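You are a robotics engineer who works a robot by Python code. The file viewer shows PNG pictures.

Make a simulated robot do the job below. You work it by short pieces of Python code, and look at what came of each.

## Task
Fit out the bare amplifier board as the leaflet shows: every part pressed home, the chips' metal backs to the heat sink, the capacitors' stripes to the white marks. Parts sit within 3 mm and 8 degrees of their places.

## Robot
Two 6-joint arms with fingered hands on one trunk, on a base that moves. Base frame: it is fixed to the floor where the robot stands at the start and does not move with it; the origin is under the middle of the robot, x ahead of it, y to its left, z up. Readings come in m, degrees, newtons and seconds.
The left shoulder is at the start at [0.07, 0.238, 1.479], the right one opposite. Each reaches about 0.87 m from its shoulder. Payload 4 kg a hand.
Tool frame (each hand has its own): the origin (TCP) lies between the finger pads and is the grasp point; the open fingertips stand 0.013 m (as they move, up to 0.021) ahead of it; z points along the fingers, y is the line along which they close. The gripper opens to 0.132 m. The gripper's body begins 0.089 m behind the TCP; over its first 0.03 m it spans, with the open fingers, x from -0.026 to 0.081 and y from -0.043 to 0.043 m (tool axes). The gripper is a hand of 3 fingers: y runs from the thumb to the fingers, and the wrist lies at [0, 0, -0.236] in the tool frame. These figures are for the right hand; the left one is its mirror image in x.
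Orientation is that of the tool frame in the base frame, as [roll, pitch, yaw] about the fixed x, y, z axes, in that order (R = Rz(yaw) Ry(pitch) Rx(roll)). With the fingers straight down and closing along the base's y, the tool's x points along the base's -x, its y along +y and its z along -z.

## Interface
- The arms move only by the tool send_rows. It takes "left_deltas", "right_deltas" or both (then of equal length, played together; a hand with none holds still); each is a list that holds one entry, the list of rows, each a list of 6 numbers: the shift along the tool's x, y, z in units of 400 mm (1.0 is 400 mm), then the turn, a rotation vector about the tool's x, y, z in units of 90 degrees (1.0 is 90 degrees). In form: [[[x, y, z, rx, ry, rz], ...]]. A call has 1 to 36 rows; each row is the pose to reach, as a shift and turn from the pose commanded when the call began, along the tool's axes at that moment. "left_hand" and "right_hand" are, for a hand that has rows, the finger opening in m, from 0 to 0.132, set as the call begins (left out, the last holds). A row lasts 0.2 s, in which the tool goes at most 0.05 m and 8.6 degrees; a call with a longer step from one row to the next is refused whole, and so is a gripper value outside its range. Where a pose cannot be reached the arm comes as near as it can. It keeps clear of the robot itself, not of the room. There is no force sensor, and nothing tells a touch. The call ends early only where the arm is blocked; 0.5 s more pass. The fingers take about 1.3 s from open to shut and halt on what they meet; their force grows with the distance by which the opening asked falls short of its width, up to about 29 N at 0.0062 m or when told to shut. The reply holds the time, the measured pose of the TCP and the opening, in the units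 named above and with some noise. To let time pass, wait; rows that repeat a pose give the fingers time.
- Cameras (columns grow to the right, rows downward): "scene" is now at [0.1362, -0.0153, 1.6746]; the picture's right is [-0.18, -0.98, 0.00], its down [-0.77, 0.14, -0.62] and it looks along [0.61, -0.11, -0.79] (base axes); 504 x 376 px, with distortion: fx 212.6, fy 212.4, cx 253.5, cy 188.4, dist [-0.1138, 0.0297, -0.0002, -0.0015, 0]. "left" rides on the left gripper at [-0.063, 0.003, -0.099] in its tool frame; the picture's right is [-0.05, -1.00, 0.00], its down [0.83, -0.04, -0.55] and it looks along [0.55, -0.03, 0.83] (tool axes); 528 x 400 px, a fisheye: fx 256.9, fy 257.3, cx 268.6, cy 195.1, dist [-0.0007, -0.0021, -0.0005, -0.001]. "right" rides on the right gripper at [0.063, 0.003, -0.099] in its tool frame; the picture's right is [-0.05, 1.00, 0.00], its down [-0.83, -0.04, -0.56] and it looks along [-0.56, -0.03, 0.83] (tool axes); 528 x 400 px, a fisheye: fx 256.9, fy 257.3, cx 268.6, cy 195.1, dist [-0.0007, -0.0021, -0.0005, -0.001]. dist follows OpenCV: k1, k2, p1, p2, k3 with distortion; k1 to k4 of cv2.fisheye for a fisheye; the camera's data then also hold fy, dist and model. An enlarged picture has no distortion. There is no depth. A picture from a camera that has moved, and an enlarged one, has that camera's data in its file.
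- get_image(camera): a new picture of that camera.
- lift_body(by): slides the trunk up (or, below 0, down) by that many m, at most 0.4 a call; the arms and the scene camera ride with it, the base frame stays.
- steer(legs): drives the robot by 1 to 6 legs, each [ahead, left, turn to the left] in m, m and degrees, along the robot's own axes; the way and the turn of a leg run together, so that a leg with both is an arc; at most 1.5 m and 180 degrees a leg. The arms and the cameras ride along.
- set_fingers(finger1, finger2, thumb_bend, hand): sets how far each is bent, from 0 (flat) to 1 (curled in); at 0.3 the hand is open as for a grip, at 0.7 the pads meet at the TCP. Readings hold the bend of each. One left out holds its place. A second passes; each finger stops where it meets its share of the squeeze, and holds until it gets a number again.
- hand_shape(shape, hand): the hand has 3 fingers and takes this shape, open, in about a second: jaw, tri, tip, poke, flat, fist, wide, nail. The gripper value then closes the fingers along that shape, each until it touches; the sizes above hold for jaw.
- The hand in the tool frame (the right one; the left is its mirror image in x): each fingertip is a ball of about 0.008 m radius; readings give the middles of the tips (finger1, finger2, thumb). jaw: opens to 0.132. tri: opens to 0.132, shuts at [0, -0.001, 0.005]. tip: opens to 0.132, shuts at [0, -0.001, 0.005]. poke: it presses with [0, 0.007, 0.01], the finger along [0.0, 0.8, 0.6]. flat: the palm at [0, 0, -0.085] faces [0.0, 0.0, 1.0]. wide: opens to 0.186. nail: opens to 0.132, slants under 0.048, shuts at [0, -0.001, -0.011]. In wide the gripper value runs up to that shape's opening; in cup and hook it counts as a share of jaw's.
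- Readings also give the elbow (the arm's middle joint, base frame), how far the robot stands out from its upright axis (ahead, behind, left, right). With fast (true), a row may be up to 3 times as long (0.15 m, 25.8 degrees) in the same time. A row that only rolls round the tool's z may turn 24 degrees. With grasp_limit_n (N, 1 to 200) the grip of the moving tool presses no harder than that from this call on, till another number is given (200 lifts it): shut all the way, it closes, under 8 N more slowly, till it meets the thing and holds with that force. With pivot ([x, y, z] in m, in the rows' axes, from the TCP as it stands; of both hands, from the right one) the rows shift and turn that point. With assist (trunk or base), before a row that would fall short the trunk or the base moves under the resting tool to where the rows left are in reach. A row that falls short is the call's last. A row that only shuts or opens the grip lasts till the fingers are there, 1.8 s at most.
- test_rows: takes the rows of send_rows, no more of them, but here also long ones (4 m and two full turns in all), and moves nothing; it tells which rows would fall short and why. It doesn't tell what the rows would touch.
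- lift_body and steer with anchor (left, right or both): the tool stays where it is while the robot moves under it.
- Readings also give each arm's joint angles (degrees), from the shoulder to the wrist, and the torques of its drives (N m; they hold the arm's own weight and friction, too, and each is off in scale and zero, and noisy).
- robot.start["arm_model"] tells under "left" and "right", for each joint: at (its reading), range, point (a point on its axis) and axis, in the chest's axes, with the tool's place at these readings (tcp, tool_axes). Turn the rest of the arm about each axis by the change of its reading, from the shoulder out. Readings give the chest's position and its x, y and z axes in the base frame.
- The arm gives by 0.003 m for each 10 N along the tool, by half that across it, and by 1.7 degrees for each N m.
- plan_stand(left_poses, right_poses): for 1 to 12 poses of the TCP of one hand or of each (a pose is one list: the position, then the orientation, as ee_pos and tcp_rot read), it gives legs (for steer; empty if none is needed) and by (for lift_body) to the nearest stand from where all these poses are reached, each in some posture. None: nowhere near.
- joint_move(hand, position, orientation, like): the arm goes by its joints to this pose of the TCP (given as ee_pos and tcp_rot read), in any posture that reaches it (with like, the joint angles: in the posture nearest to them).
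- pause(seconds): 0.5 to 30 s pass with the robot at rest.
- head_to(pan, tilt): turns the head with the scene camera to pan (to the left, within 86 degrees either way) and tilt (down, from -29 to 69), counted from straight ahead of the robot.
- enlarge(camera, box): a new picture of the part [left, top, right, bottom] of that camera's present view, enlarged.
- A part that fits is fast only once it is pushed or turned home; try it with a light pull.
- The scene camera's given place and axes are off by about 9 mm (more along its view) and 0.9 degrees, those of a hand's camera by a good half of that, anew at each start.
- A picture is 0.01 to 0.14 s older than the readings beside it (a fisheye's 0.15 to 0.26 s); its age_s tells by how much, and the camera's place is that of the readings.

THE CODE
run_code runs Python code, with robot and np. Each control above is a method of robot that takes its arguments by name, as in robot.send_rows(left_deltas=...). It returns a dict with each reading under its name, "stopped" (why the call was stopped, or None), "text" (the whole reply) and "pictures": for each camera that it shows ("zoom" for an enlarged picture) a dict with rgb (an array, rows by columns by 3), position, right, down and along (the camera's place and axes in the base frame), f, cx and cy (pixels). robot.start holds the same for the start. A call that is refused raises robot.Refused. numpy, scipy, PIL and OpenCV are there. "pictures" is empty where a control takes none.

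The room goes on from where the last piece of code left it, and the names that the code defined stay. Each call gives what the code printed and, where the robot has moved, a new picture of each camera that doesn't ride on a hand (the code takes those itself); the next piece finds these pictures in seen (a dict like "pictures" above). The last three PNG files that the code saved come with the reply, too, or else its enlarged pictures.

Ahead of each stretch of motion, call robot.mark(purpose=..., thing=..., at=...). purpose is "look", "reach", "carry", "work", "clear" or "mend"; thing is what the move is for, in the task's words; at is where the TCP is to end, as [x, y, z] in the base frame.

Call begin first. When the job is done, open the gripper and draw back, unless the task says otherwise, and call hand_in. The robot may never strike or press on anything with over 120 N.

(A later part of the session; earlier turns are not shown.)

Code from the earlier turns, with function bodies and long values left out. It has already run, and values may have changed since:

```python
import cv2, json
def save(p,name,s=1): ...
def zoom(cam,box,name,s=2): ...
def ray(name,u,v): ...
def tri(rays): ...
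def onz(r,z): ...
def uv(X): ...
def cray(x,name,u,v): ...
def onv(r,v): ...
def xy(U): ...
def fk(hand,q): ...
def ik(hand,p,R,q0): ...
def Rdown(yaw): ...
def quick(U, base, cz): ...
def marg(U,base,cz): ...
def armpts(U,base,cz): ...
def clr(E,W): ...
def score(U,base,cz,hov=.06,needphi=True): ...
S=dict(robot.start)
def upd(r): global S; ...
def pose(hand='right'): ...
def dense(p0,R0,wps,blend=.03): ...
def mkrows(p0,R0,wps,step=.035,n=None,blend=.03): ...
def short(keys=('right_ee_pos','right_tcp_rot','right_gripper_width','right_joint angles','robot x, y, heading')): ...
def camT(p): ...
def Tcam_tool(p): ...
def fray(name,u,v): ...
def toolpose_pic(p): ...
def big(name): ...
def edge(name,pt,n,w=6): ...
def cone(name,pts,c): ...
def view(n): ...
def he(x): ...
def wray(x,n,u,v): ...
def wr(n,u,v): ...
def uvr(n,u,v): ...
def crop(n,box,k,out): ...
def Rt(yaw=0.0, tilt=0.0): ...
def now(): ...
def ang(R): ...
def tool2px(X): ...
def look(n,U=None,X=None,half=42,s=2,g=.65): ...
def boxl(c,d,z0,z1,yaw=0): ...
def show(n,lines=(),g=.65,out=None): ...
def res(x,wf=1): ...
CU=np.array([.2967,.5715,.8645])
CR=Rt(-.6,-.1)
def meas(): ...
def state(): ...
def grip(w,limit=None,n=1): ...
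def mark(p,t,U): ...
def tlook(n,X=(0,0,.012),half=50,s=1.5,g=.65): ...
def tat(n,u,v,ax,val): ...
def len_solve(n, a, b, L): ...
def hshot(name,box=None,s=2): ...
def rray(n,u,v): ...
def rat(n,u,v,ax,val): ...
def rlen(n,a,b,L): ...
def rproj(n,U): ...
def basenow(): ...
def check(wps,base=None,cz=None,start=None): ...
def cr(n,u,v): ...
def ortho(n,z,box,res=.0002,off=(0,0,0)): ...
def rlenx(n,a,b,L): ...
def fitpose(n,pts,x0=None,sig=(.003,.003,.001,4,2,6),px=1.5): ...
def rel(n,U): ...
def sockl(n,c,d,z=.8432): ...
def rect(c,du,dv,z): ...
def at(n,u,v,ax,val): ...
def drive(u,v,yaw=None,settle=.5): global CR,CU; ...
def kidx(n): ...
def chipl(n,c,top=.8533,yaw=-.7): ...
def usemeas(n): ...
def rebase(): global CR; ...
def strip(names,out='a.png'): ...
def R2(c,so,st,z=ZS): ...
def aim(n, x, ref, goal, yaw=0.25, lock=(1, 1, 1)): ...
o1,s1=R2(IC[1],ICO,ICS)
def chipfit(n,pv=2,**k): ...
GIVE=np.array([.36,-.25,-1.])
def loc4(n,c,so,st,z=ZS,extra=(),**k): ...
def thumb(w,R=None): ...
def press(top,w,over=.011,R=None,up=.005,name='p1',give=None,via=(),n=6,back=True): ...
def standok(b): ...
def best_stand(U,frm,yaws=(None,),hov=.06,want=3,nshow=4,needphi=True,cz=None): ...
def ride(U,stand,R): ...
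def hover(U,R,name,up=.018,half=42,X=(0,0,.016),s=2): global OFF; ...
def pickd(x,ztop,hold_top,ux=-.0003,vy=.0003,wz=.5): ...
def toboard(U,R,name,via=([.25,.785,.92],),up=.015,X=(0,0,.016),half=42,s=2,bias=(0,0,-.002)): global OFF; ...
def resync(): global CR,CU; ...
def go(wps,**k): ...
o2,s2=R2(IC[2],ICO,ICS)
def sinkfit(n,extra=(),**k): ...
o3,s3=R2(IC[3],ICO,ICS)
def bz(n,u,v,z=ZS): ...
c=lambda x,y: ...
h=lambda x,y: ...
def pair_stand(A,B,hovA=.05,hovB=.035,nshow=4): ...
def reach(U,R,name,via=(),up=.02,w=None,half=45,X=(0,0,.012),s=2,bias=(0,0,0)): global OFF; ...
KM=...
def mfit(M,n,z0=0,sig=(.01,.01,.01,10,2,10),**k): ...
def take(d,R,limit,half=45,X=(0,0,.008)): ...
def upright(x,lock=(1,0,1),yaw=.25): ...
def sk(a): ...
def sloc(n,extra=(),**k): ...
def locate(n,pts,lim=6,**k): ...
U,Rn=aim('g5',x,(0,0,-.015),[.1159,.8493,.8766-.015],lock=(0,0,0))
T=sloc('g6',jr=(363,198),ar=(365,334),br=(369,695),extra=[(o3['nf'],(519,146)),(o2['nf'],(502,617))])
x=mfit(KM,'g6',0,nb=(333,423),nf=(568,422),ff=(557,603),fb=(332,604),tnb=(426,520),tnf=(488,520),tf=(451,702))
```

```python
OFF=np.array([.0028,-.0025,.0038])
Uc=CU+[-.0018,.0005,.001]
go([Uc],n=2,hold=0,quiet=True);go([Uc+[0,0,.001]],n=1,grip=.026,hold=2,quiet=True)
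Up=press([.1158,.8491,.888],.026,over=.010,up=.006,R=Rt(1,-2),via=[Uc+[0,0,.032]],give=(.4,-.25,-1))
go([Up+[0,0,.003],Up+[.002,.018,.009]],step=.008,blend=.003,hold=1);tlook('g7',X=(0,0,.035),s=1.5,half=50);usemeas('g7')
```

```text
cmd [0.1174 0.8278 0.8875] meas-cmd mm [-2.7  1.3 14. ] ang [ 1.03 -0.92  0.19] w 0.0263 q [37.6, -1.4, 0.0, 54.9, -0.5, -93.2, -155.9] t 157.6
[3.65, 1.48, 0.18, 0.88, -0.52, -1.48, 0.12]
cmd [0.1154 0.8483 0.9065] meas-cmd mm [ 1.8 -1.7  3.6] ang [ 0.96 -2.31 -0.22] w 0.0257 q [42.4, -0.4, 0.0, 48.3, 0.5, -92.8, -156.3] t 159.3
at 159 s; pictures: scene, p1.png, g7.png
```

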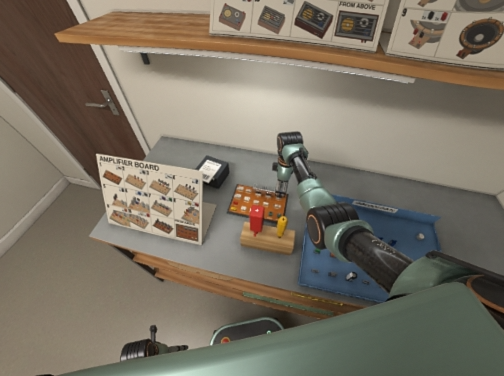

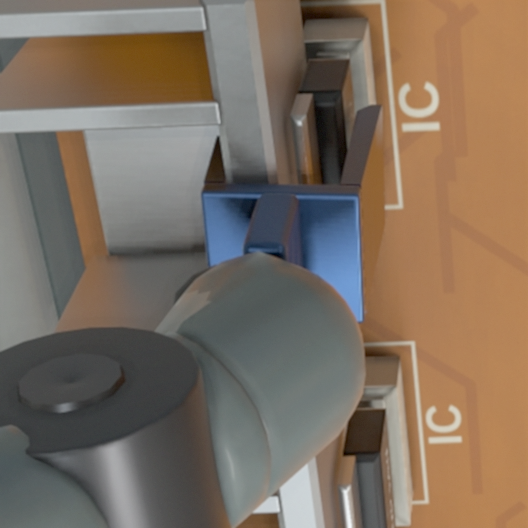

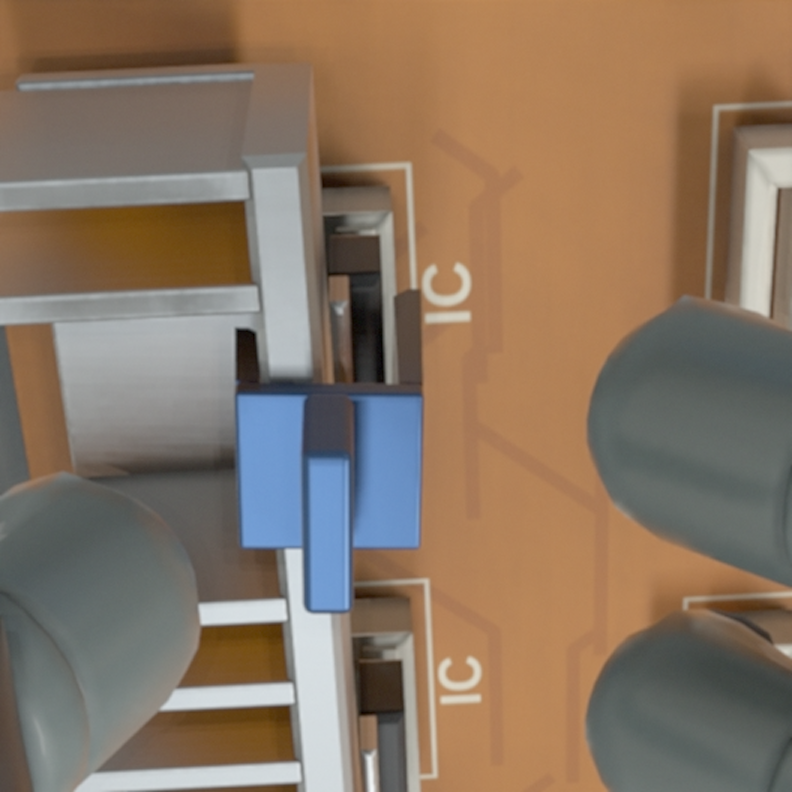

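```python
T=sloc('g7',jr=(248,185),ar=(258,298),br=(287,610),cr=(294,693),dr=(301,771),extra=[(o3['nf'],(410,166)),(o2['nf'],(427,581)),(o2['ff'],(436,776))])
x=mfit(KM,'g7',-.03,sig=(.01,.01,.01,10,10,10),nb=(237,393),nf=(422,393),ff=(420,548),fb=(241,548),tnb=(304,455),tnf=(353,455),tf=(329,611),bl=(235,329),fl=(420,289));print(x[:3]+T)
zoom('scene',[228,172,270,204],'a',2)
```

```text
g7 TCP in board frame [0.1192 0.8453 0.909 ] minus reading [ 0.7 -0.9 -0.8] minus cmd [ 3.8 -3.   2.4] rms 1.3
g7 pos mm [ -3.93   4.41 -33.43] rot u,v,z [-0.24  0.29 -2.74] rms 2.895
[0.1152 0.8497 0.8755]
at 159 s; pictures: a.png
```

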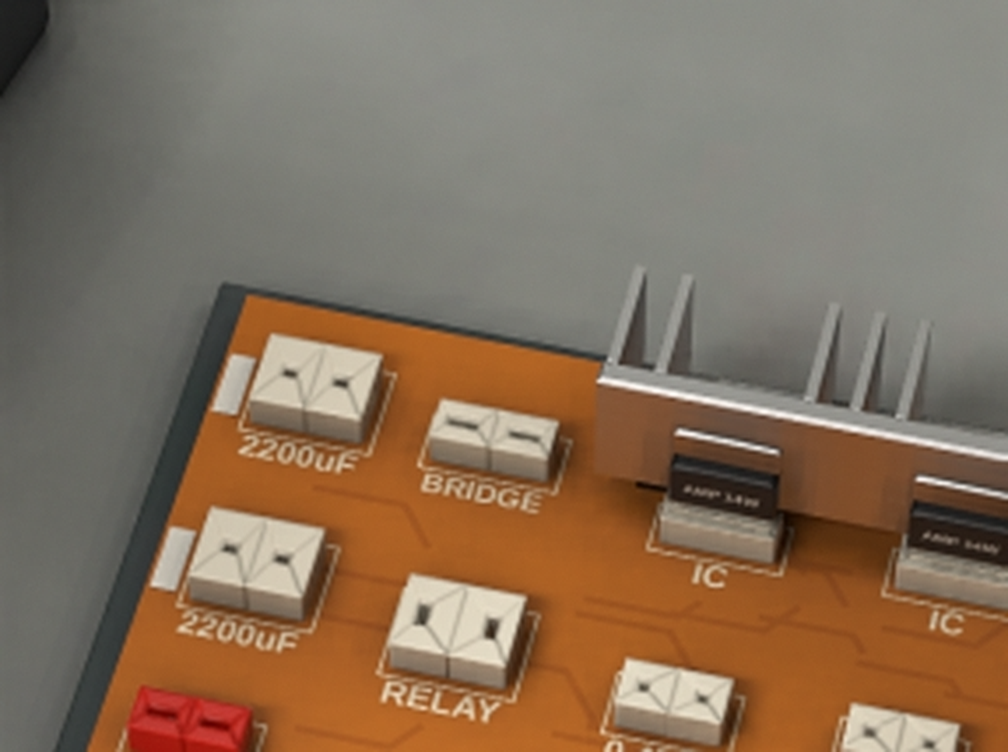

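```python
OFF=np.array([.0033,-.0027,.0032])
mark('work','first clip',[.1152,.8494,.888])
t=np.array([.1152,.8492,.8885])-OFF
go([t+[0,0,.01],t],step=.01,hold=0,grip=.016,quiet=True);grip(0,limit=2);tlook('d2',X=(0,0,.012),s=1,half=50)
go([CU+[0,0,.005]],n=3,hold=1);tlook('d3',X=(0,0,.012),s=1,half=50);strip(['d2','d3'])
```

```text
cmd [0.1119 0.8519 0.8853] meas-cmd mm [ 1.3 -2.   3.9] ang [ 0.97 -2.3  -0.21] w 0.001 q [45.2, -0.5, 0.0, 39.6, 0.4, -86.9, -156.2] t 161.8
tips [[0.0113, 0.0076, 0.0049], [-0.0128, 0.0078, 0.0058], [0.0004, -0.009, 0.0035]] [0.7, 0.7, 0.7]
cmd [0.1119 0.8519 0.8903] meas-cmd mm [ 1.2 -0.4  5.2] ang [ 0.99 -2.25 -0.23] w 0.0001 q [45.0, -0.6, 0.0, 41.0, 0.3, -88.0, -156.1] t 163.0
at 163 s; pictures: scene, a.png
```

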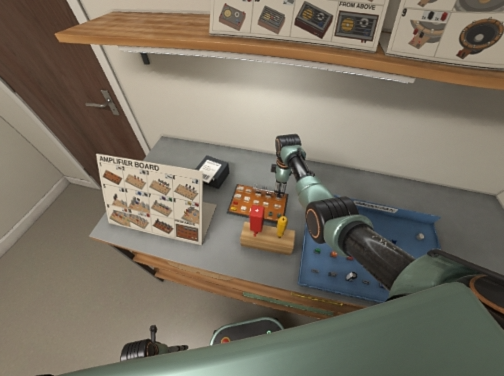

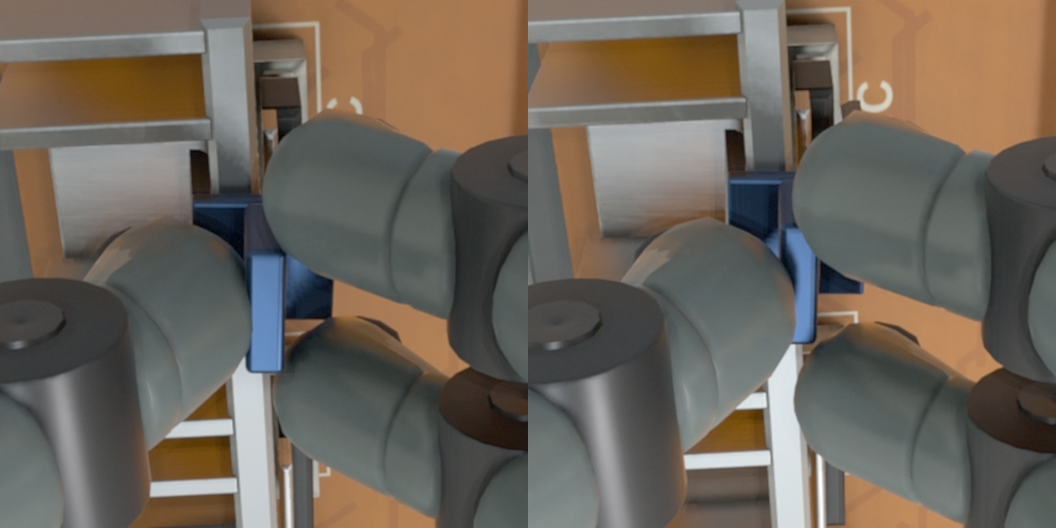

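```python
kB=np.array([.5382,.7430])
mark('clear','first clip',CU+[0,0,.025])
go([CU+[0,0,.028]],grip=.03,n=3,hold=0,quiet=True)
mark('reach','second clip',[*kB,.851])
drive(.235,.186)
reach([*kB,.868],Rt(-.7,-3),'g8',via=[[.45,.77,.915]],X=(0,0,.016),half=48,s=1.5,bias=(0,-.001,.002))
```

```text
base [ 0.2325  0.1882 24.3   ] cmd [0.1816 0.8555 0.9183] meas-cmd mm [ 3.  -3.9  3.2] ang [ 0.87 -2.32 -0.14] w 0.0299 q [43.9, -0.7, 0.0, 47.8, 0.2, -93.7, -156.0] t 165.7
q1,q2,q4,q6,ez,phi min [-5.68 -0.93 45.1  78.28  1.11 16.98] max [44.74 48.37 89.67 96.32  1.18 25.04] forearm clr 0.143 hand clr 0.111
cmd [0.5339 0.7482 0.8632] meas-cmd mm [ 4.1 -3.   6.5] ang [-0.6  -3.21 -0.26] w 0.0298 q [-4.6, 46.7, 0.0, 85.5, 47.9, -85.4, -158.5] t 169.3
at 169 s; pictures: scene, g8.png
```

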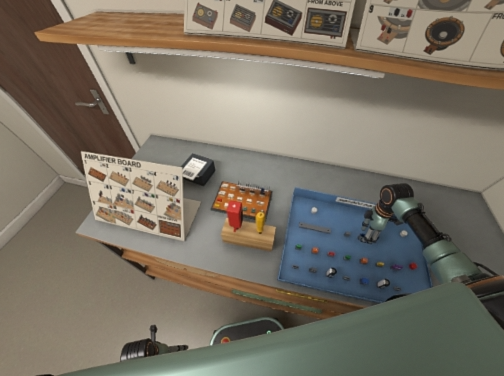

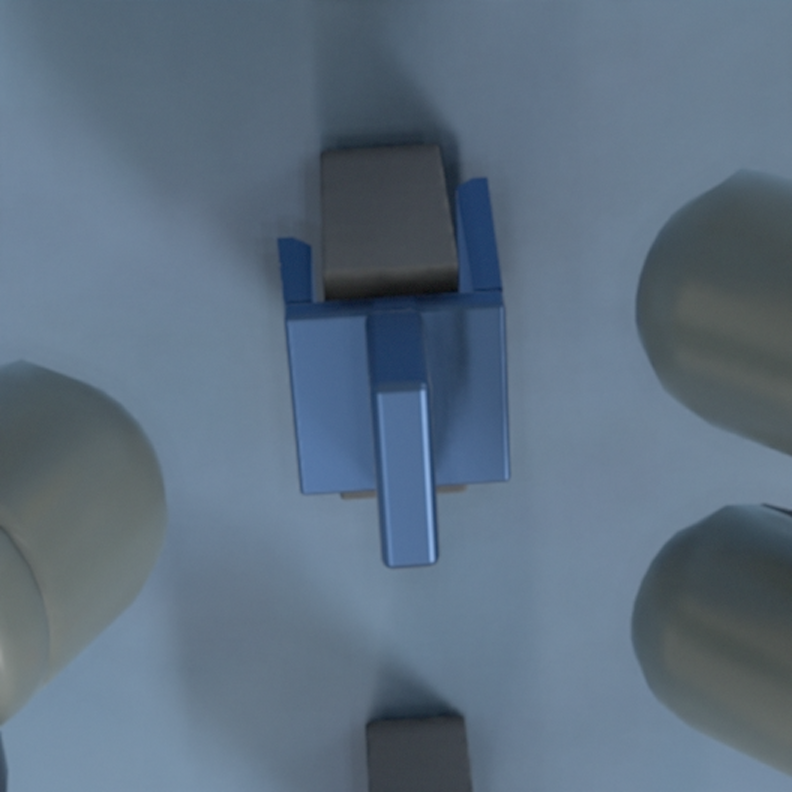

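```python
def patch(n,c,hu,hv,res=.0001):
    us=np.arange(-hu,hu+res/2,res);vs=np.arange(-hv,hv+res/2,res);G=np.stack(np.meshgrid(us,vs),-1).reshape(-1,2)
    px=rproj(n,np.c_[G,np.zeros(len(G))]+c).reshape(len(vs),len(us),2).astype(np.float32)
    g=cv2.remap(big(n),px[...,0],px[...,1],cv2.INTER_LINEAR);g=cv2.GaussianBlur(g,(0,0),1.2);g=np.log(np.clip(g,0,None)+10).astype(np.float32);return g-cv2.GaussianBlur(g,(0,0),12)
def track(n0,c0,n1,c1,hu,hv,zs=(0,),rng=.004):
    A=patch(n0,c0,hu,hv);best=[]
    for dz in zs:
        c=np.array(c1)+[0,0,dz];B=patch(n1,c,hu+rng,hv+rng);r=cv2.matchTemplate(B,A,cv2.TM_CCOEFF_NORMED);j,i=np.unravel_index(r.argmax(),r.shape)
        best.append((r.max(),c+[i*.0001-rng,j*.0001-rng,0]))
    return max(best,key=lambda t:t[0])
def take(n0,c0,hu,hv,d,R,limit,goal,half=45,X=(0,0,.008)):
    # c0: middle of a flat top face in picture n0 (from the TCP); goal: where it is to lie from the TCP
    m0=meas()[0];go([(CU+d*[1,1,.4],R),(CU+d,R)],step=.007,blend=.004,hold=2,quiet=True);tlook('d2',X=X,s=1,half=half);usemeas('d2')
    c1=np.array(c0)-((meas()[0]-m0)*.7+d*.3);q,c=track(n0,np.array(c0),'d2',c1,hu,hv);e=c-np.array(goal);print('match',round(q,2),'off mm',(e*1000).round(1))
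    assert q>.5 and np.abs(e).max()<.005
    if abs(e[0])>.0007 or abs(e[1])>.0011 or abs(e[2])>.0018:
        m1=meas()[0];go([CU+e*.85],n=1,hold=2,quiet=True);tlook('d2',X=X,s=1,half=half);usemeas('d2')
        q,c=track(n0,np.array(c0),'d2',c-((meas()[0]-m1)*.5+e*.85*.5),hu,hv);print('then',round(q,2),((c-goal)*1000).round(1))
    grip(0,limit=limit);tlook('d3',X=X,s=1,half=half);strip(['d2','d3'])
x=mfit(KM,'g8',-.02,nb=(286,320),nf=(504,305),ff=(510,480),fb=(302,494),tnb=(373,389),tnf=(428,387),tf=(411,567),bl=(278,238),fl=(487,178))
d=pickd(x,.8512,-.0005,ux=0.,vy=.0004)
take('g8',d+[0,.0004,-.0005+.012],.0085,.0035,d,Rt(x[5],-3),3,[0,.0004,.0115])
```

```text
g8 pos mm [ -0.6   -1.1  -18.45] rot u,v,z [-0.56 -0.37 -0.44] rms 3.285
part at [0.5387 0.7438 0.8508] move [-0.0007 -0.0015 -0.0177]
match 0.93 off mm [ 1.  -0.2  0.8]
then 0.93 [1.6 0.1 0.3]
cmd [0.5341 0.7465 0.8461] meas-cmd mm [ 2.5 -3.6  5.1] ang [-0.57 -3.2  -0.23] w 0.0115 q [-3.9, 44.1, 0.0, 82.9, 45.4, -84.2, -160.2] t 173.2
tips [[0.0122, 0.0132, 0.0049], [-0.0116, 0.009, 0.0066], [-0.0002, -0.0172, 0.0043]] [0.67, 0.69, 0.65]
at 173 s; pictures: scene, a.png
```

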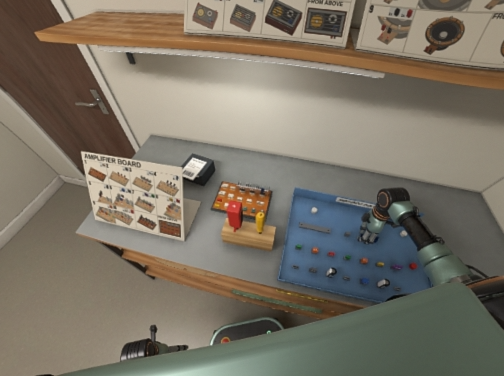

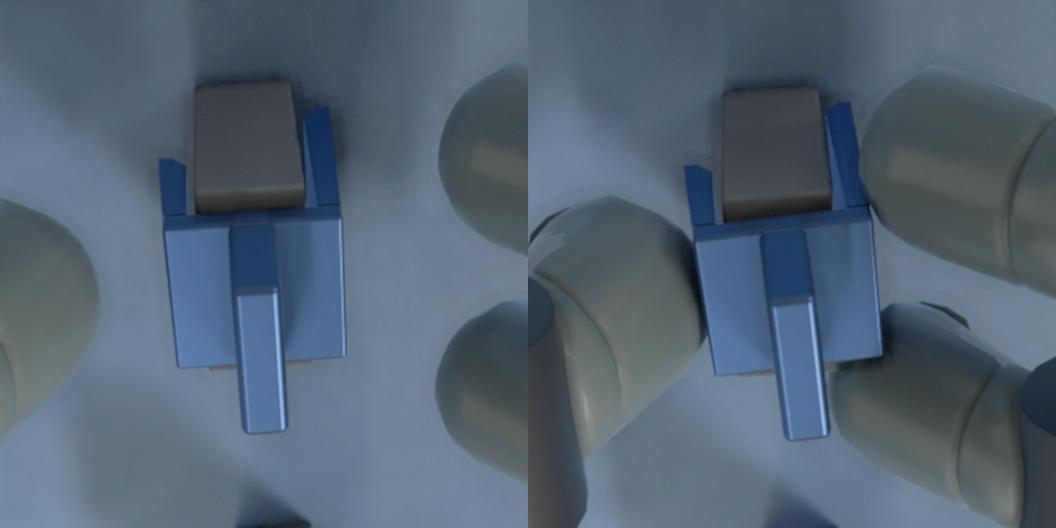

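```python
mark('mend','second clip',CU)
c0=d+[0,.0004,.0115]
go([CU+[.0014,.0002,0]],n=1,pre=1,hold=2,grip=.022);tlook('d2',X=(0,0,.008),s=1,half=45);usemeas('d2')
print(track('g8',c0,'d2',[0,.0004,.0117],.0085,.0035))
grip(.0105,limit=4);tlook('d3',X=(0,0,.008),s=1,half=45);strip(['d2','d3'])
```

```text
cmd [0.5355 0.7467 0.8461] meas-cmd mm [ 1.5 -4.1  5. ] ang [-0.58 -3.2  -0.24] w 0.0221 q [-4.0, 44.1, 0.0, 83.0, 45.5, -84.1, -160.1] t 175.4
(np.float32(0.5143711), array([0.0011, 0.0006, 0.0117]))
cmd [0.5355 0.7467 0.8461] meas-cmd mm [ 0.7 -3.4  4.8] ang [-0.57 -3.19 -0.23] w 0.0149 q [-3.9, 44.1, 0.0, 82.9, 45.4, -84.1, -160.1] t 176.2
tips [[0.012, 0.0145, 0.0049], [-0.0117, 0.0132, 0.0034], [-0.0003, -0.0161, 0.0026]] [0.67, 0.68, 0.65]
at 176 s; pictures: scene, a.png
```

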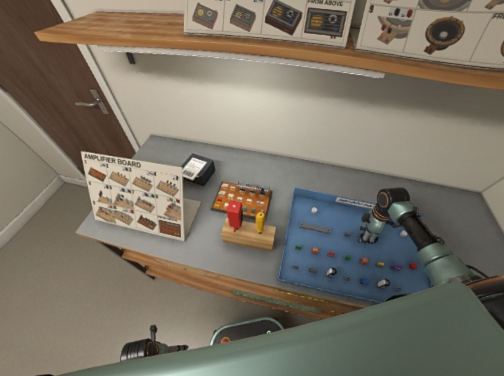

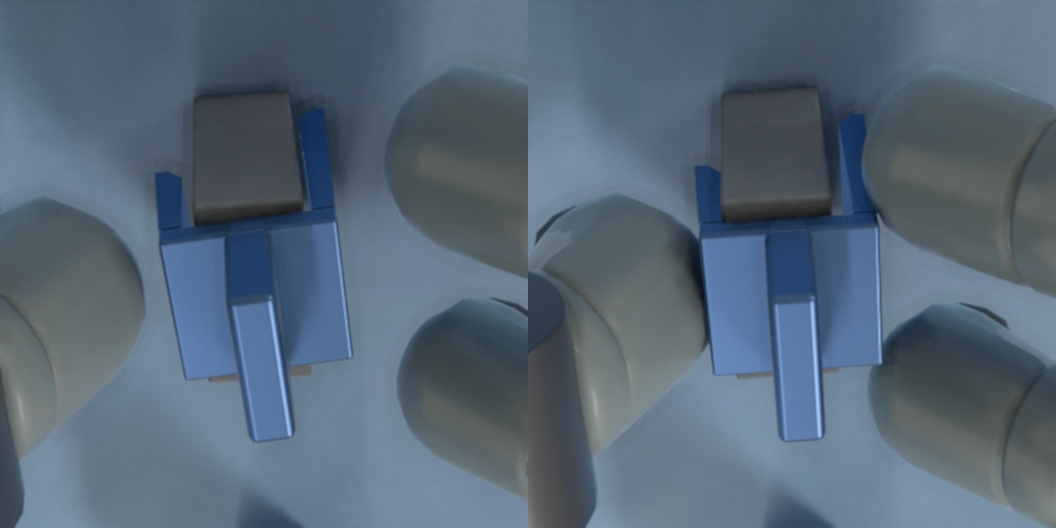

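```python
mark('carry','second clip',[.0709,.8493,.877])
go([CU+[0,0,.028],CU+[0,0,.058]],step=.012,hold=0,pre=1);tlook('d3',X=(0,0,.008),s=1,half=45);print(S['right_fingertips'])
assert S['right_gripper_width']>.0085
drive(.10,.187)
reach([.0709-.001,.8493+.0015,.8766+.026],Rt(.3,-3),'g9',via=[[.25,.82,.925],[.15,.85,.925]],up=.018,X=(0,0,.012),half=55,bias=(0,.001,-.002));print(S['right_fingertips'])
```

```text
cmd [0.5355 0.7467 0.9041] meas-cmd mm [ 1.4 -4.6  4.6] ang [-0.57 -3.18 -0.3 ] w 0.0129 q [-6.8, 52.9, 0.0, 91.9, 53.8, -87.3, -153.6] t 178.3
[[0.012, 0.0145, 0.0049], [-0.0117, 0.0122, 0.0035], [0.0005, -0.0142, 0.0028]]
base [ 0.1025  0.1853 24.4   ] cmd [0.4048 0.7443 0.9041] meas-cmd mm [-2.  -4.1  4.9] ang [-0.51 -3.23 -0.37] w 0.0129 q [-6.8, 52.8, 0.0, 91.9, 53.8, -87.4, -153.6] t 180.1
q1,q2,q4,q6,ez,phi min [-7.24  1.01 44.35 80.58  1.13 17.53] max [43.29 52.26 91.73 95.48  1.19 23.67] forearm clr 0.086 hand clr 0.1
cmd [0.0706 0.8542 0.9001] meas-cmd mm [-2.4 -3.4  4.6] ang [ 0.41 -3.09 -0.2 ] w 0.0128 q [43.5, 1.2, 0.0, 45.3, 2.0, -91.6, -156.9] t 183.3
[[0.012, 0.0145, 0.0049], [-0.0117, 0.0122, 0.0035], [0.0005, -0.0142, 0.0028]]
at 183 s; pictures: scene, d3.png, g9.png
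```

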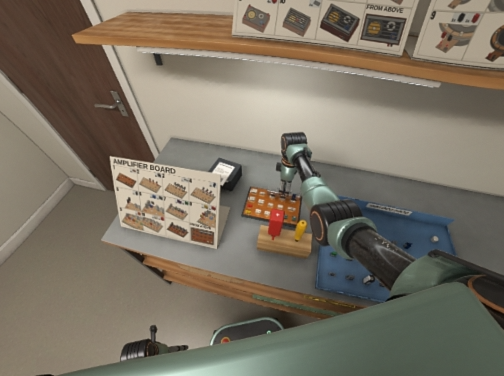

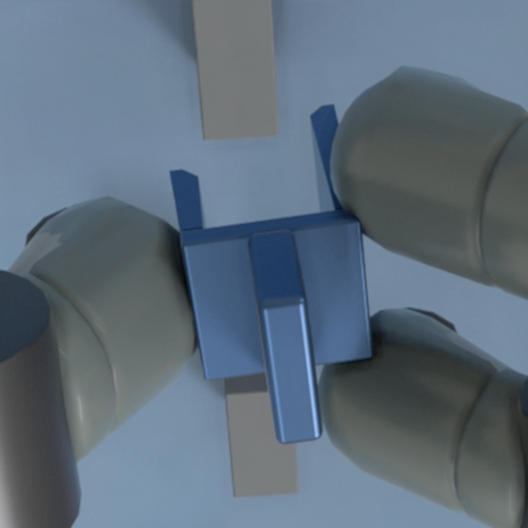

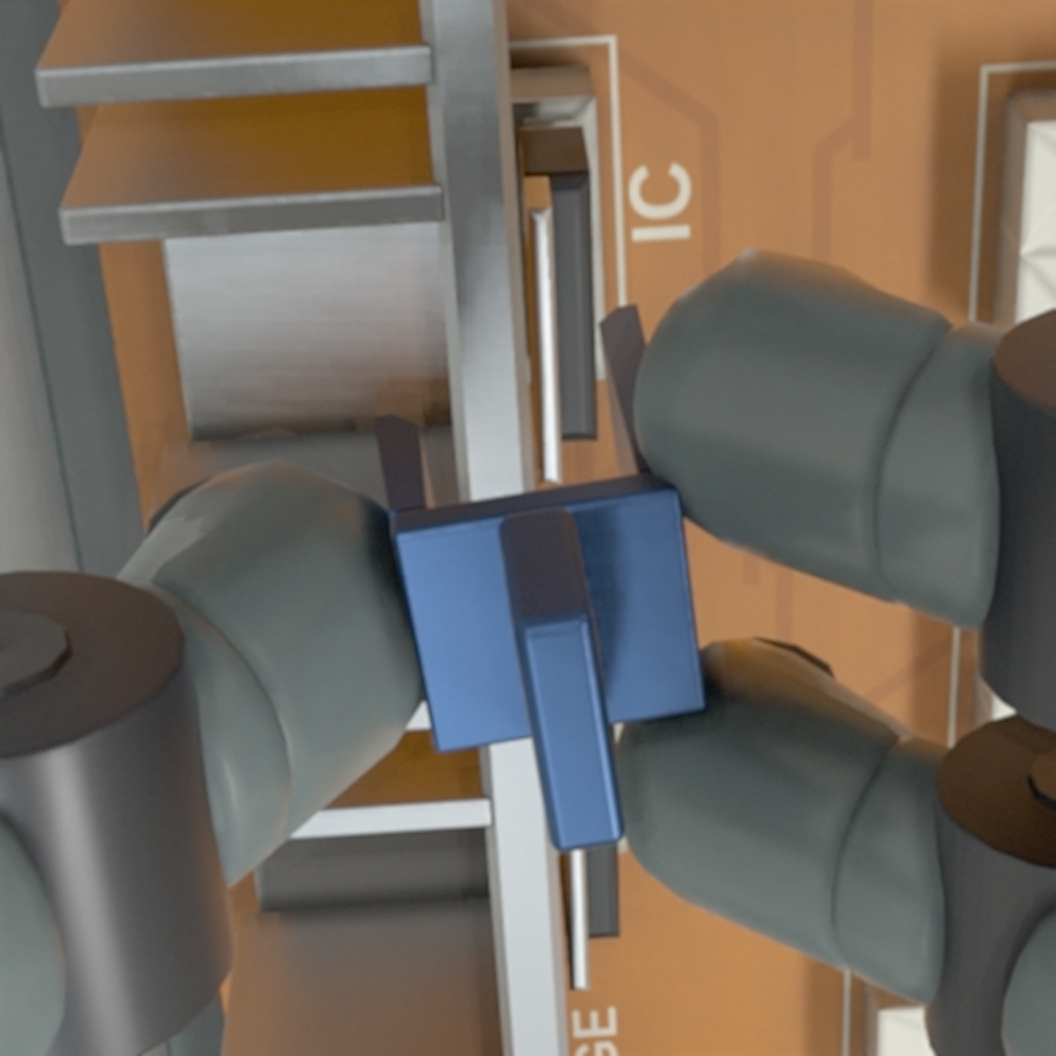

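```python
T=sloc('g9',ct=(38,88),cr=(430,63),dt=(62,226),dr=(441,203),gr=(489,811),extra=[(o2['nf'],(613,39))])
x=mfit(KM,'g9',0,sig=(.01,.01,.01,10,4,10),nb=(396,533),nf=(679,488),ff=(704,710),fb=(438,751),tnb=(522,624),tnf=(590,616),tf=(589,846),bl=(375,419),fl=(637,306))
U,Rn=aim('g9',x,(0,0,-.015),[.0709,.8493,.8766-.015],lock=(1,.6,1));print(U,ang(Rn),U-CU)
assert np.abs((U-CU)[:2]).max()<.006
go([(U+[0,.0008,.022],Rn),U+[0,.0008,.016]],n=5,blend=.002,hold=2);tlook('g10',X=(0,0,.012),s=1.5,half=55);print(S['right_joint torques'])
```

```text
g9 TCP in board frame [0.0702 0.8507 0.9038] minus reading [ 0.7  0.1 -0.5] minus cmd [-0.5 -3.5  3.7] rms 1.4
g9 pos mm [ 1.56 -1.46  0.1 ] rot u,v,z [ 1.97 -0.68  5.22] rms 4.62
[0.0699 0.8544 0.8728] [-4.6571 -4.9631  0.5509] [-0.0008  0.0002 -0.0274]
cmd [0.0699 0.8552 0.8888] meas-cmd mm [-2.  -2.9  3. ] ang [-4.66 -5.21  0.32] w 0.0128 q [47.0, 1.8, 0.0, 36.6, 3.8, -88.1, -152.7] t 184.8
[12.7, 0.21, 0.24, 5.79, 0.09, -0.27, 0.03]
at 185 s; pictures: scene, g10.png
```

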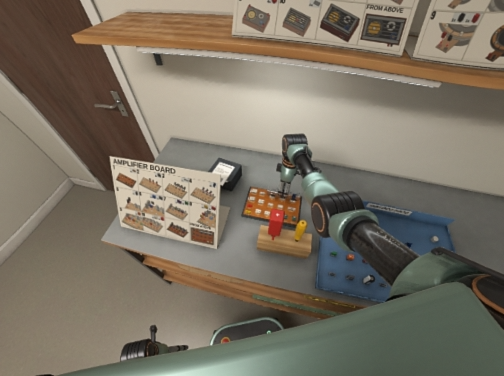

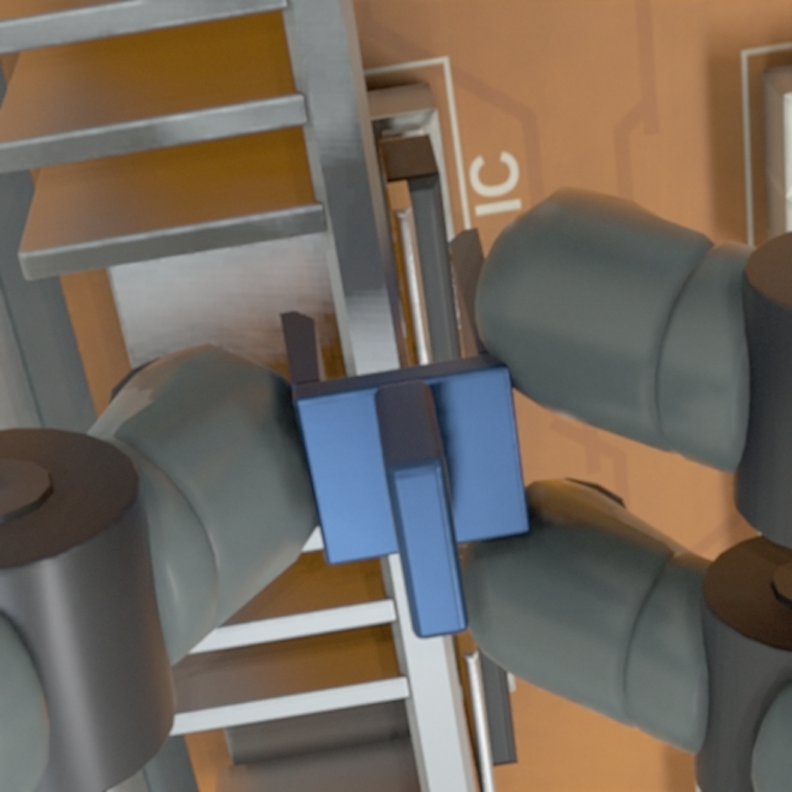

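```python
T=sloc('g10',cr=(305,108),dt=(21,265),dr=(324,217),fr=(394,610),gr=(408,686),extra=[(o2['nf'],(446,61))])
x=mfit(KM,'g10',0,sig=(.01,.01,.01,10,4,10),nb=(296,401),nf=(509,366),ff=(528,533),fb=(328,563),tnb=(391,469),tnf=(442,462),tf=(441,635),bl=(281,314),fl=(478,229))
U,Rn=aim('g10',x,(0,0,-.015),[.0709,.8493,.8766-.015],lock=(0,0,0));print(U,U-CU)
assert np.abs((U-CU)[:2]).max()<.004
mark('work','second clip',U)
go([U+[-.0004,.0002,.011],U+[-.0004,0,.005],U+[-.0004,0,-.002]],n=7,blend=.001,hold=1);tlook('g11',X=(0,0,.012),s=1.5,half=55);print(S['right_joint torques'],S['right_fingertips'])
```

```text
g10 TCP in board frame [0.0707 0.852  0.8915] minus reading [ 1.5 -0.   0.2] minus cmd [ 0.9 -3.3  2.8] rms 1.0
g10 pos mm [ 1.47 -1.57  0.29] rot u,v,z [-0.25 -0.38  0.19] rms 3.51
[0.0685 0.8542 0.8736] [-0.0014 -0.001  -0.0152]
cmd [0.0681 0.8542 0.8716] meas-cmd mm [-1.5 -3.1  4.7] ang [-4.58 -5.18  0.34] w 0.0115 q [48.8, 1.6, 0.0, 30.2, 3.6, -83.5, -152.8] t 186.5
[11.96, 1.19, 0.24, 4.77, 0.12, -0.23, 0.03] [[0.012, 0.0145, 0.0049], [-0.0123, 0.011, 0.0042], [-0.0001, -0.0144, 0.0032]]
at 187 s; pictures: scene, g11.png
```

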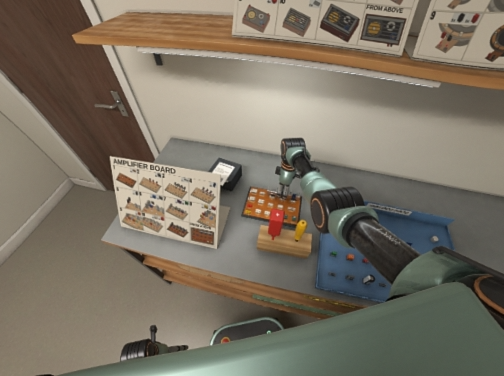

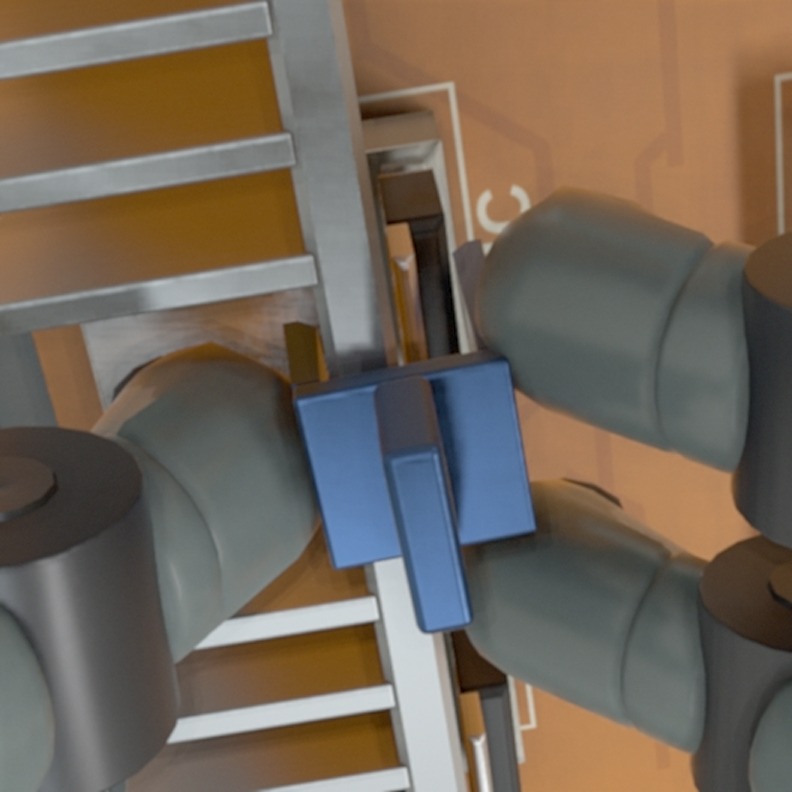

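```python
T=sloc('g11',br=(269,18),cr=(292,148),dr=(316,270),er=(377,608),fr=(393,697),gr=(408,778),extra=[(o2['nf'],(451,86))])
x=mfit(KM,'g11',0,sig=(.01,.01,.01,10,6,10),nb=(295,400),nf=(508,359),ff=(536,532),fb=(335,569),tnb=(386,456),tnf=(438,447),tf=(447,629),bl=(284,325),fl=(479,240));c=x[:3]+T;print(c)
assert abs(c[0]-.0709)<.0017 and c[2]<.8785
OFF=np.array([.0003,-.0033,.0033]);Uc=CU+[.0709-c[0],0,.002]
go([Uc],n=1,hold=0,quiet=True);go([Uc+[0,0,.001]],n=1,grip=.026,hold=2,quiet=True)
Up=press([.0709,.8491,.888],.026,over=.010,up=.006,R=Rt(0,-2),via=[Uc+[0,0,.032]],give=(.38,-.33,-1))
go([Up+[0,0,.003],Up+[.002,.018,.009]],step=.008,blend=.003,hold=1);tlook('g12',X=(0,0,.035),s=1.5,half=50);usemeas('g12')
```

```text
g11 TCP in board frame [0.0682 0.8511 0.8757] minus reading [ 0.3  0.3 -0.1] minus cmd [ 0.1 -3.1  4.1] rms 0.8
g11 pos mm [ 1.98 -1.77  1.14] rot u,v,z [-0.42  3.4   2.51] rms 3.165
[0.0702 0.8493 0.8768]
cmd [0.0744 0.8278 0.888 ] meas-cmd mm [-4.2 -2.  14.8] ang [ 0.14 -0.67 -0.11] w 0.0254 q [35.6, 0.2, 0.0, 58.2, 0.4, -94.5, -155.8] t 192.9
[2.12, -0.21, 0.16, -0.07, 0.18, -1.28, 0.04]
cmd [0.0726 0.8491 0.907 ] meas-cmd mm [-0.4 -4.4  2.8] ang [ 0.11 -2.35 -0.44] w 0.0258 q [40.5, 1.1, 0.0, 51.6, 1.3, -94.3, -156.4] t 194.5
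at 195 s; pictures: scene, p1.png, g12.png
```

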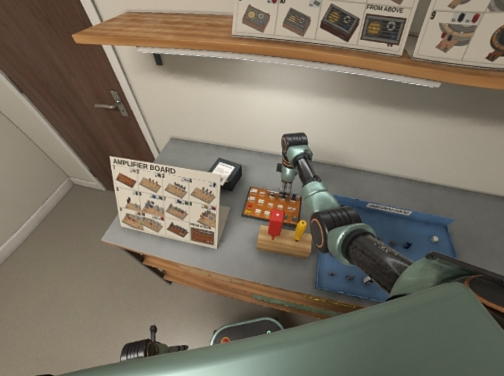

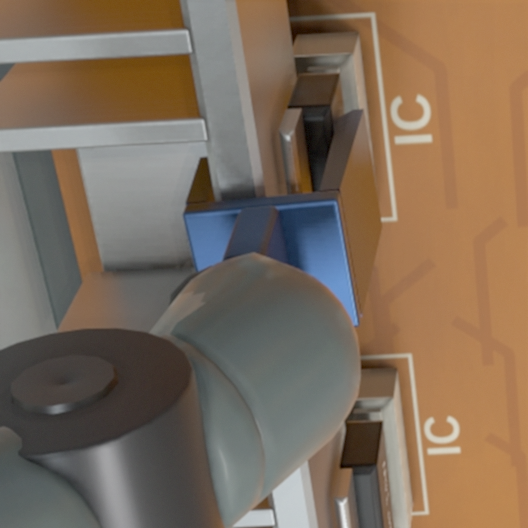

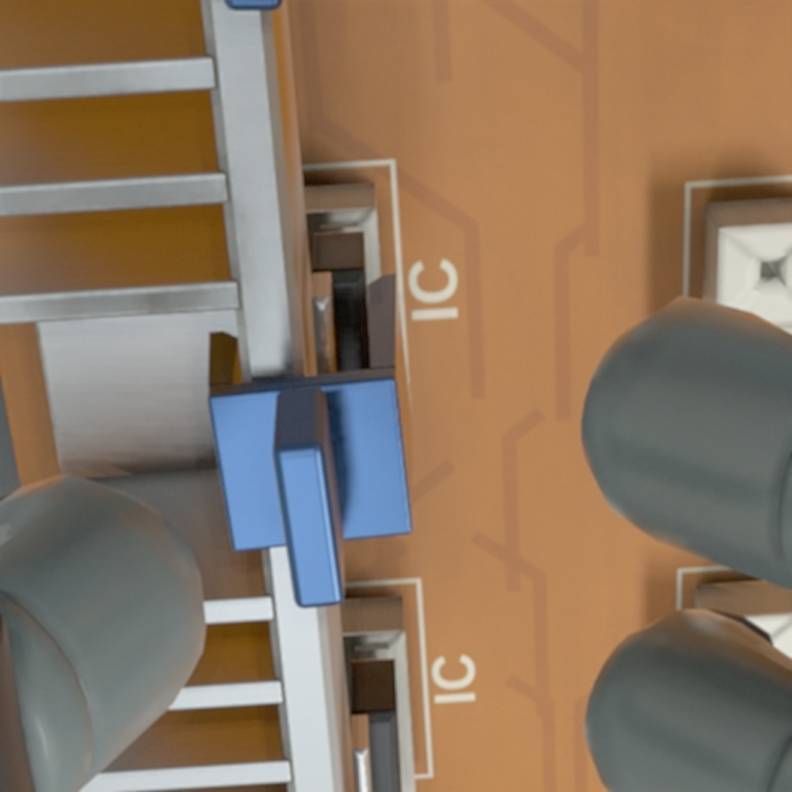

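```python
T=sloc('g12',br=(214,73),cr=(226,187),dr=(238,295),er=(273,609),fr=(281,692),gr=(290,771),extra=[(o2['nf'],(393,162)),(o1['nf'],(418,581)),(o1['ff'],(431,776))])
x=mfit(KM,'g12',-.03,sig=(.01,.01,.01,10,10,10),nb=(210,396),nf=(397,378),ff=(412,532),fb=(235,550),tnb=(276,451),tnf=(323,447),tf=(320,605),bl=(209,335),fl=(394,274));c=x[:3]+T;print(c)
def pull(U,w=None,R=None,limit=2,dz=.005,gw=0,half=50):
    t=np.array(U)-OFF;R=CR if R is None else R
    go([(t+[0,0,.01],R),t],step=.01,hold=0,grip=w,quiet=True);grip(gw,limit=limit);tlook('d2',X=(0,0,.012),s=1,half=half)
    go([CU+[0,0,dz]],n=3,hold=1);tlook('d3',X=(0,0,.012),s=1,half=half);strip(['d2','d3'])
OFF=T-CU+[.0005,.0005,.001];mark('work','second clip',[c[0],c[1],.8875])
pull([c[0],c[1],.8875],w=.016)
```

```text
g12 TCP in board frame [0.0738 0.8437 0.909 ] minus reading [ 0.3 -0.7 -0.4] minus cmd [ 1.2 -5.4  2. ] rms 1.1
g12 pos mm [ -3.12   5.82 -33.51] rot u,v,z [-0.04  0.05  2.73] rms 3.1049999999999995
[0.0707 0.8495 0.8755]
cmd [0.069  0.8544 0.8845] meas-cmd mm [-1.1 -5.4  2.7] ang [ 0.04 -2.33 -0.48] w 0.0041 q [43.1, 0.9, 0.0, 42.9, 1.1, -88.3, -156.4] t 197.3
tips [[0.0115, 0.0078, 0.0049], [-0.0114, 0.0067, 0.0042], [0.0001, -0.0111, 0.0025]] [0.7, 0.71, 0.68]
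cmd [0.069  0.8544 0.8895] meas-cmd mm [-1.1 -5.7  1.6] ang [ 0.11 -2.37 -0.4 ] w 0.0022 q [42.8, 0.9, 0.0, 44.2, 1.2, -89.1, -156.5] t 198.3
at 198 s; pictures: scene, a.png
```

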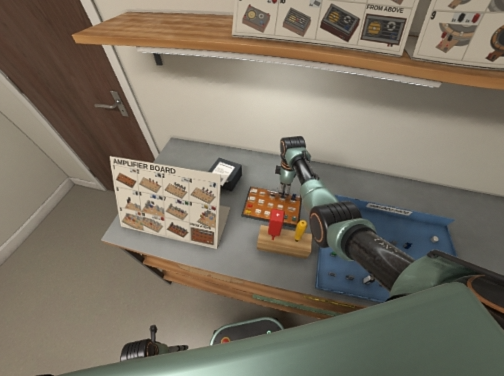

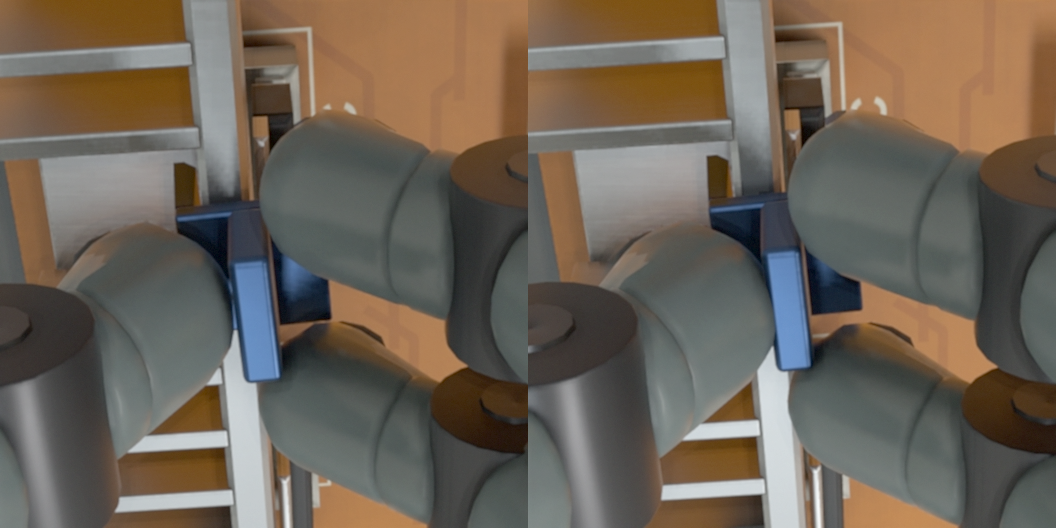

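```python
kC=np.array([.5925,.7435])
mark('clear','second clip',CU+[0,0,.025])
go([CU+[0,0,.028]],grip=.028,n=3,hold=0,quiet=True)
mark('reach','third clip',[*kC,.851])
drive(.272,.186)
reach([*kC,.868],Rt(-.7,-3),'g13',via=[[.50,.77,.915]],X=(0,0,.016),half=48,s=1.5,bias=(0,-.001,.002))
```

```text
base [ 0.2745  0.1906 24.2   ] cmd [0.2431 0.8598 0.9175] meas-cmd mm [ 2.5 -8.6  2.4] ang [-0.02 -2.29 -0.41] w 0.0298 q [41.9, 1.2, 0.0, 51.0, 1.4, -95.1, -156.4] t 201.5
q1,q2,q4,q6,ez,phi min [-5.87  0.88 48.05 77.41  1.12 15.59] max [43.   49.85 88.84 95.94  1.18 23.58] forearm clr 0.176 hand clr 0.133
cmd [0.5887 0.7534 0.864 ] meas-cmd mm [ 3.  -6.5  4.7] ang [-0.55 -3.05 -0.53] w 0.0301 q [-4.7, 47.9, 0.0, 84.0, 48.9, -84.3, -159.9] t 205.3
at 205 s; pictures: scene, g13.png
```

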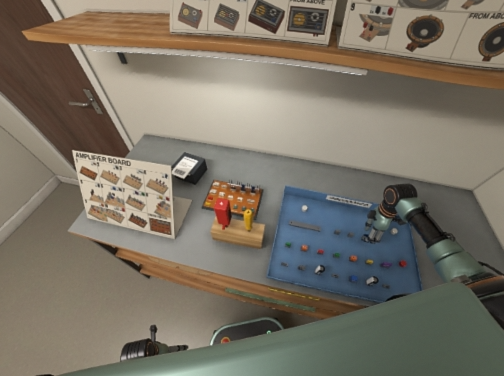

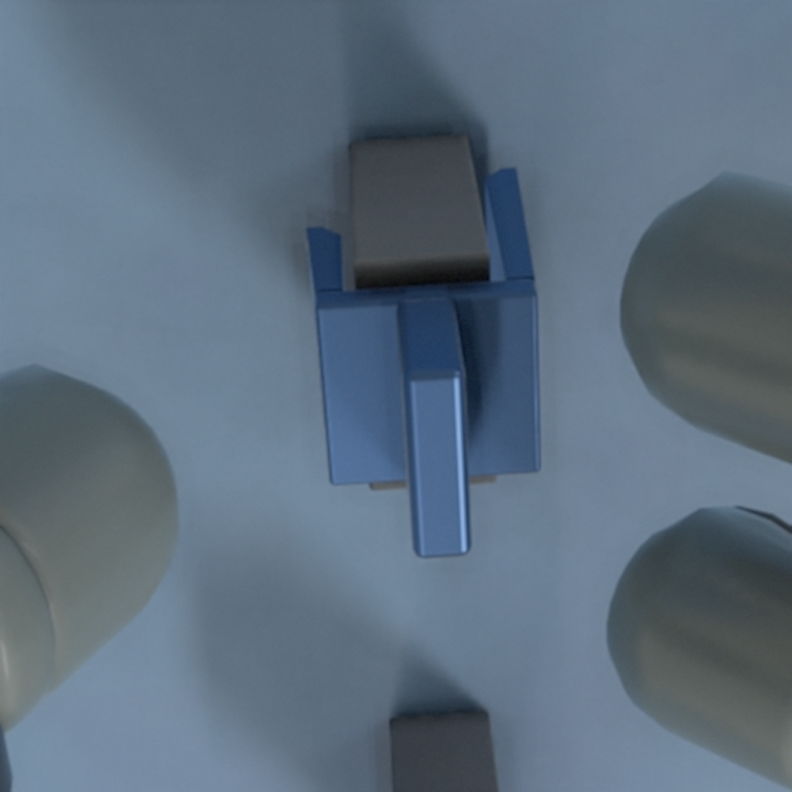

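```python
def take(n0,c0,hu,hv,d,R,limit,goal,w=0,half=45,X=(0,0,.008),tol=(.0012,.0013,.002)):
    m0=meas()[0];go([(CU+d*[1,1,.4],R),(CU+d,R)],step=.007,blend=.004,hold=2,quiet=True);tlook('d2',X=X,s=1,half=half);usemeas('d2')
    c1=np.array(c0)-((meas()[0]-m0)*.7+d*.3);q,c=track(n0,np.array(c0),'d2',c1,hu,hv);e=c-np.array(goal);print('match',round(q,2),'off mm',(e*1000).round(1))
    assert q>.5 and np.abs(e).max()<.005
    if (np.abs(e)>tol).any():
        m1=meas()[0];go([CU+e],n=1,hold=2,quiet=True);tlook('d2',X=X,s=1,half=half);usemeas('d2')
        q,c=track(n0,np.array(c0),'d2',c-((meas()[0]-m1)*.5+e*.5),hu,hv);print('then',round(q,2),((c-goal)*1000).round(1))
    grip(w,limit=limit,n=2);tlook('d3',X=X,s=1,half=half);strip(['d2','d3'])
x=mfit(KM,'g13',-.02,nb=(317,308),nf=(537,293),ff=(541,470),fb=(331,485),tnb=(407,377),tnf=(464,374),tf=(442,556),bl=(306,228),fl=(515,168))
d=pickd(x,.8512,-.0005,ux=-.0003,vy=.0004)
take('g13',d+[-.0003,.0004,.0115],.0085,.0035,d,Rt(x[5],-3),4,[0,.0004,.0115],w=.0105)
```

```text
g13 pos mm [  0.44  -3.25 -17.79] rot u,v,z [-0.31 -0.4  -0.49] rms 3.495
part at [0.5934 0.7433 0.8506] move [ 0.0006 -0.0036 -0.017 ]
match 0.87 off mm [ 0.7 -0.8 -1.6]
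cmd [0.5893 0.7497 0.847 ] meas-cmd mm [ 3.2 -6.5  6.9] ang [-0.57 -3.12 -0.49] w 0.0148 q [-4.5, 46.0, 0.0, 82.0, 47.2, -83.1, -161.2] t 208.2
tips [[0.0129, 0.015, 0.0045], [-0.0121, 0.0142, 0.0053], [0.0002, -0.0141, 0.0032]] [0.66, 0.67, 0.66]
at 208 s; pictures: scene, a.png
```

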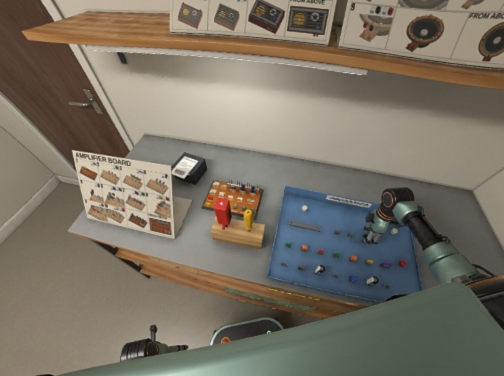

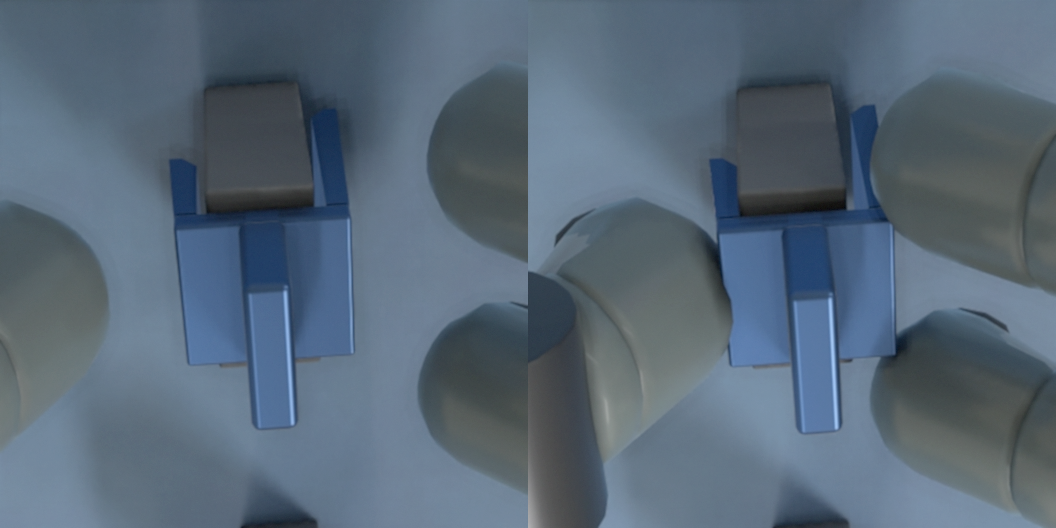

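```python
mark('carry','third clip',[.0259,.8493,.877])
go([CU+[0,0,-.0045]],n=2,hold=1);
go([CU+[0,0,.032],CU+[0,0,.062]],step=.012,hold=0);tlook('d3',X=(0,0,.008),s=1,half=45);print(S['right_fingertips'])
assert S['right_gripper_width']>.0085
drive(.055,.187)
reach([.0259-.001,.8493+.0015,.8766+.026],Rt(-1,-3.5),'g14',via=[[.25,.82,.93],[.11,.85,.93]],up=.02,X=(0,0,.012),half=55,bias=(0,.001,-.002));print(S['right_fingertips'])
```

```text
cmd [0.5893 0.7497 0.8425] meas-cmd mm [ 2.9 -6.7  7.5] ang [-0.49 -3.17 -0.48] w 0.014 q [-4.2, 45.3, 0.0, 81.3, 46.6, -82.8, -161.6] t 209.2
cmd [0.5893 0.7497 0.9045] meas-cmd mm [ 1.6 -6.6  4.5] ang [-0.6  -3.26 -0.41] w 0.0125 q [-7.8, 54.9, 0.0, 91.0, 55.6, -85.8, -154.6] t 211.3
[[0.0129, 0.015, 0.0045], [-0.0122, 0.0128, 0.0042], [0.0003, -0.0127, 0.0024]]
base [ 0.0543  0.1835 24.2   ] cmd [0.3692 0.7426 0.9045] meas-cmd mm [ 0.4 -4.6  5.1] ang [-0.52 -3.23 -0.57] w 0.0126 q [-7.8, 54.9, 0.0, 91.0, 55.6, -85.8, -154.6] t 213.4
q1,q2,q4,q6,ez,phi min [-8.08  0.95 42.67 79.27  1.13 15.67] max [44.17 53.91 90.77 95.14  1.2  23.5 ] forearm clr 0.072 hand clr 0.099
cmd [0.0232 0.8547 0.8999] meas-cmd mm [-1.5 -5.8  1. ] ang [-0.98 -3.6  -0.38] w 0.0126 q [44.6, 1.2, 0.0, 42.7, 1.9, -90.6, -155.7] t 217.5
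[[0.0121, 0.0139, 0.0044], [-0.0117, 0.0135, 0.0045], [-0.0001, -0.0126, 0.0039]]
at 218 s; pictures: scene, d3.png, g14.png
```

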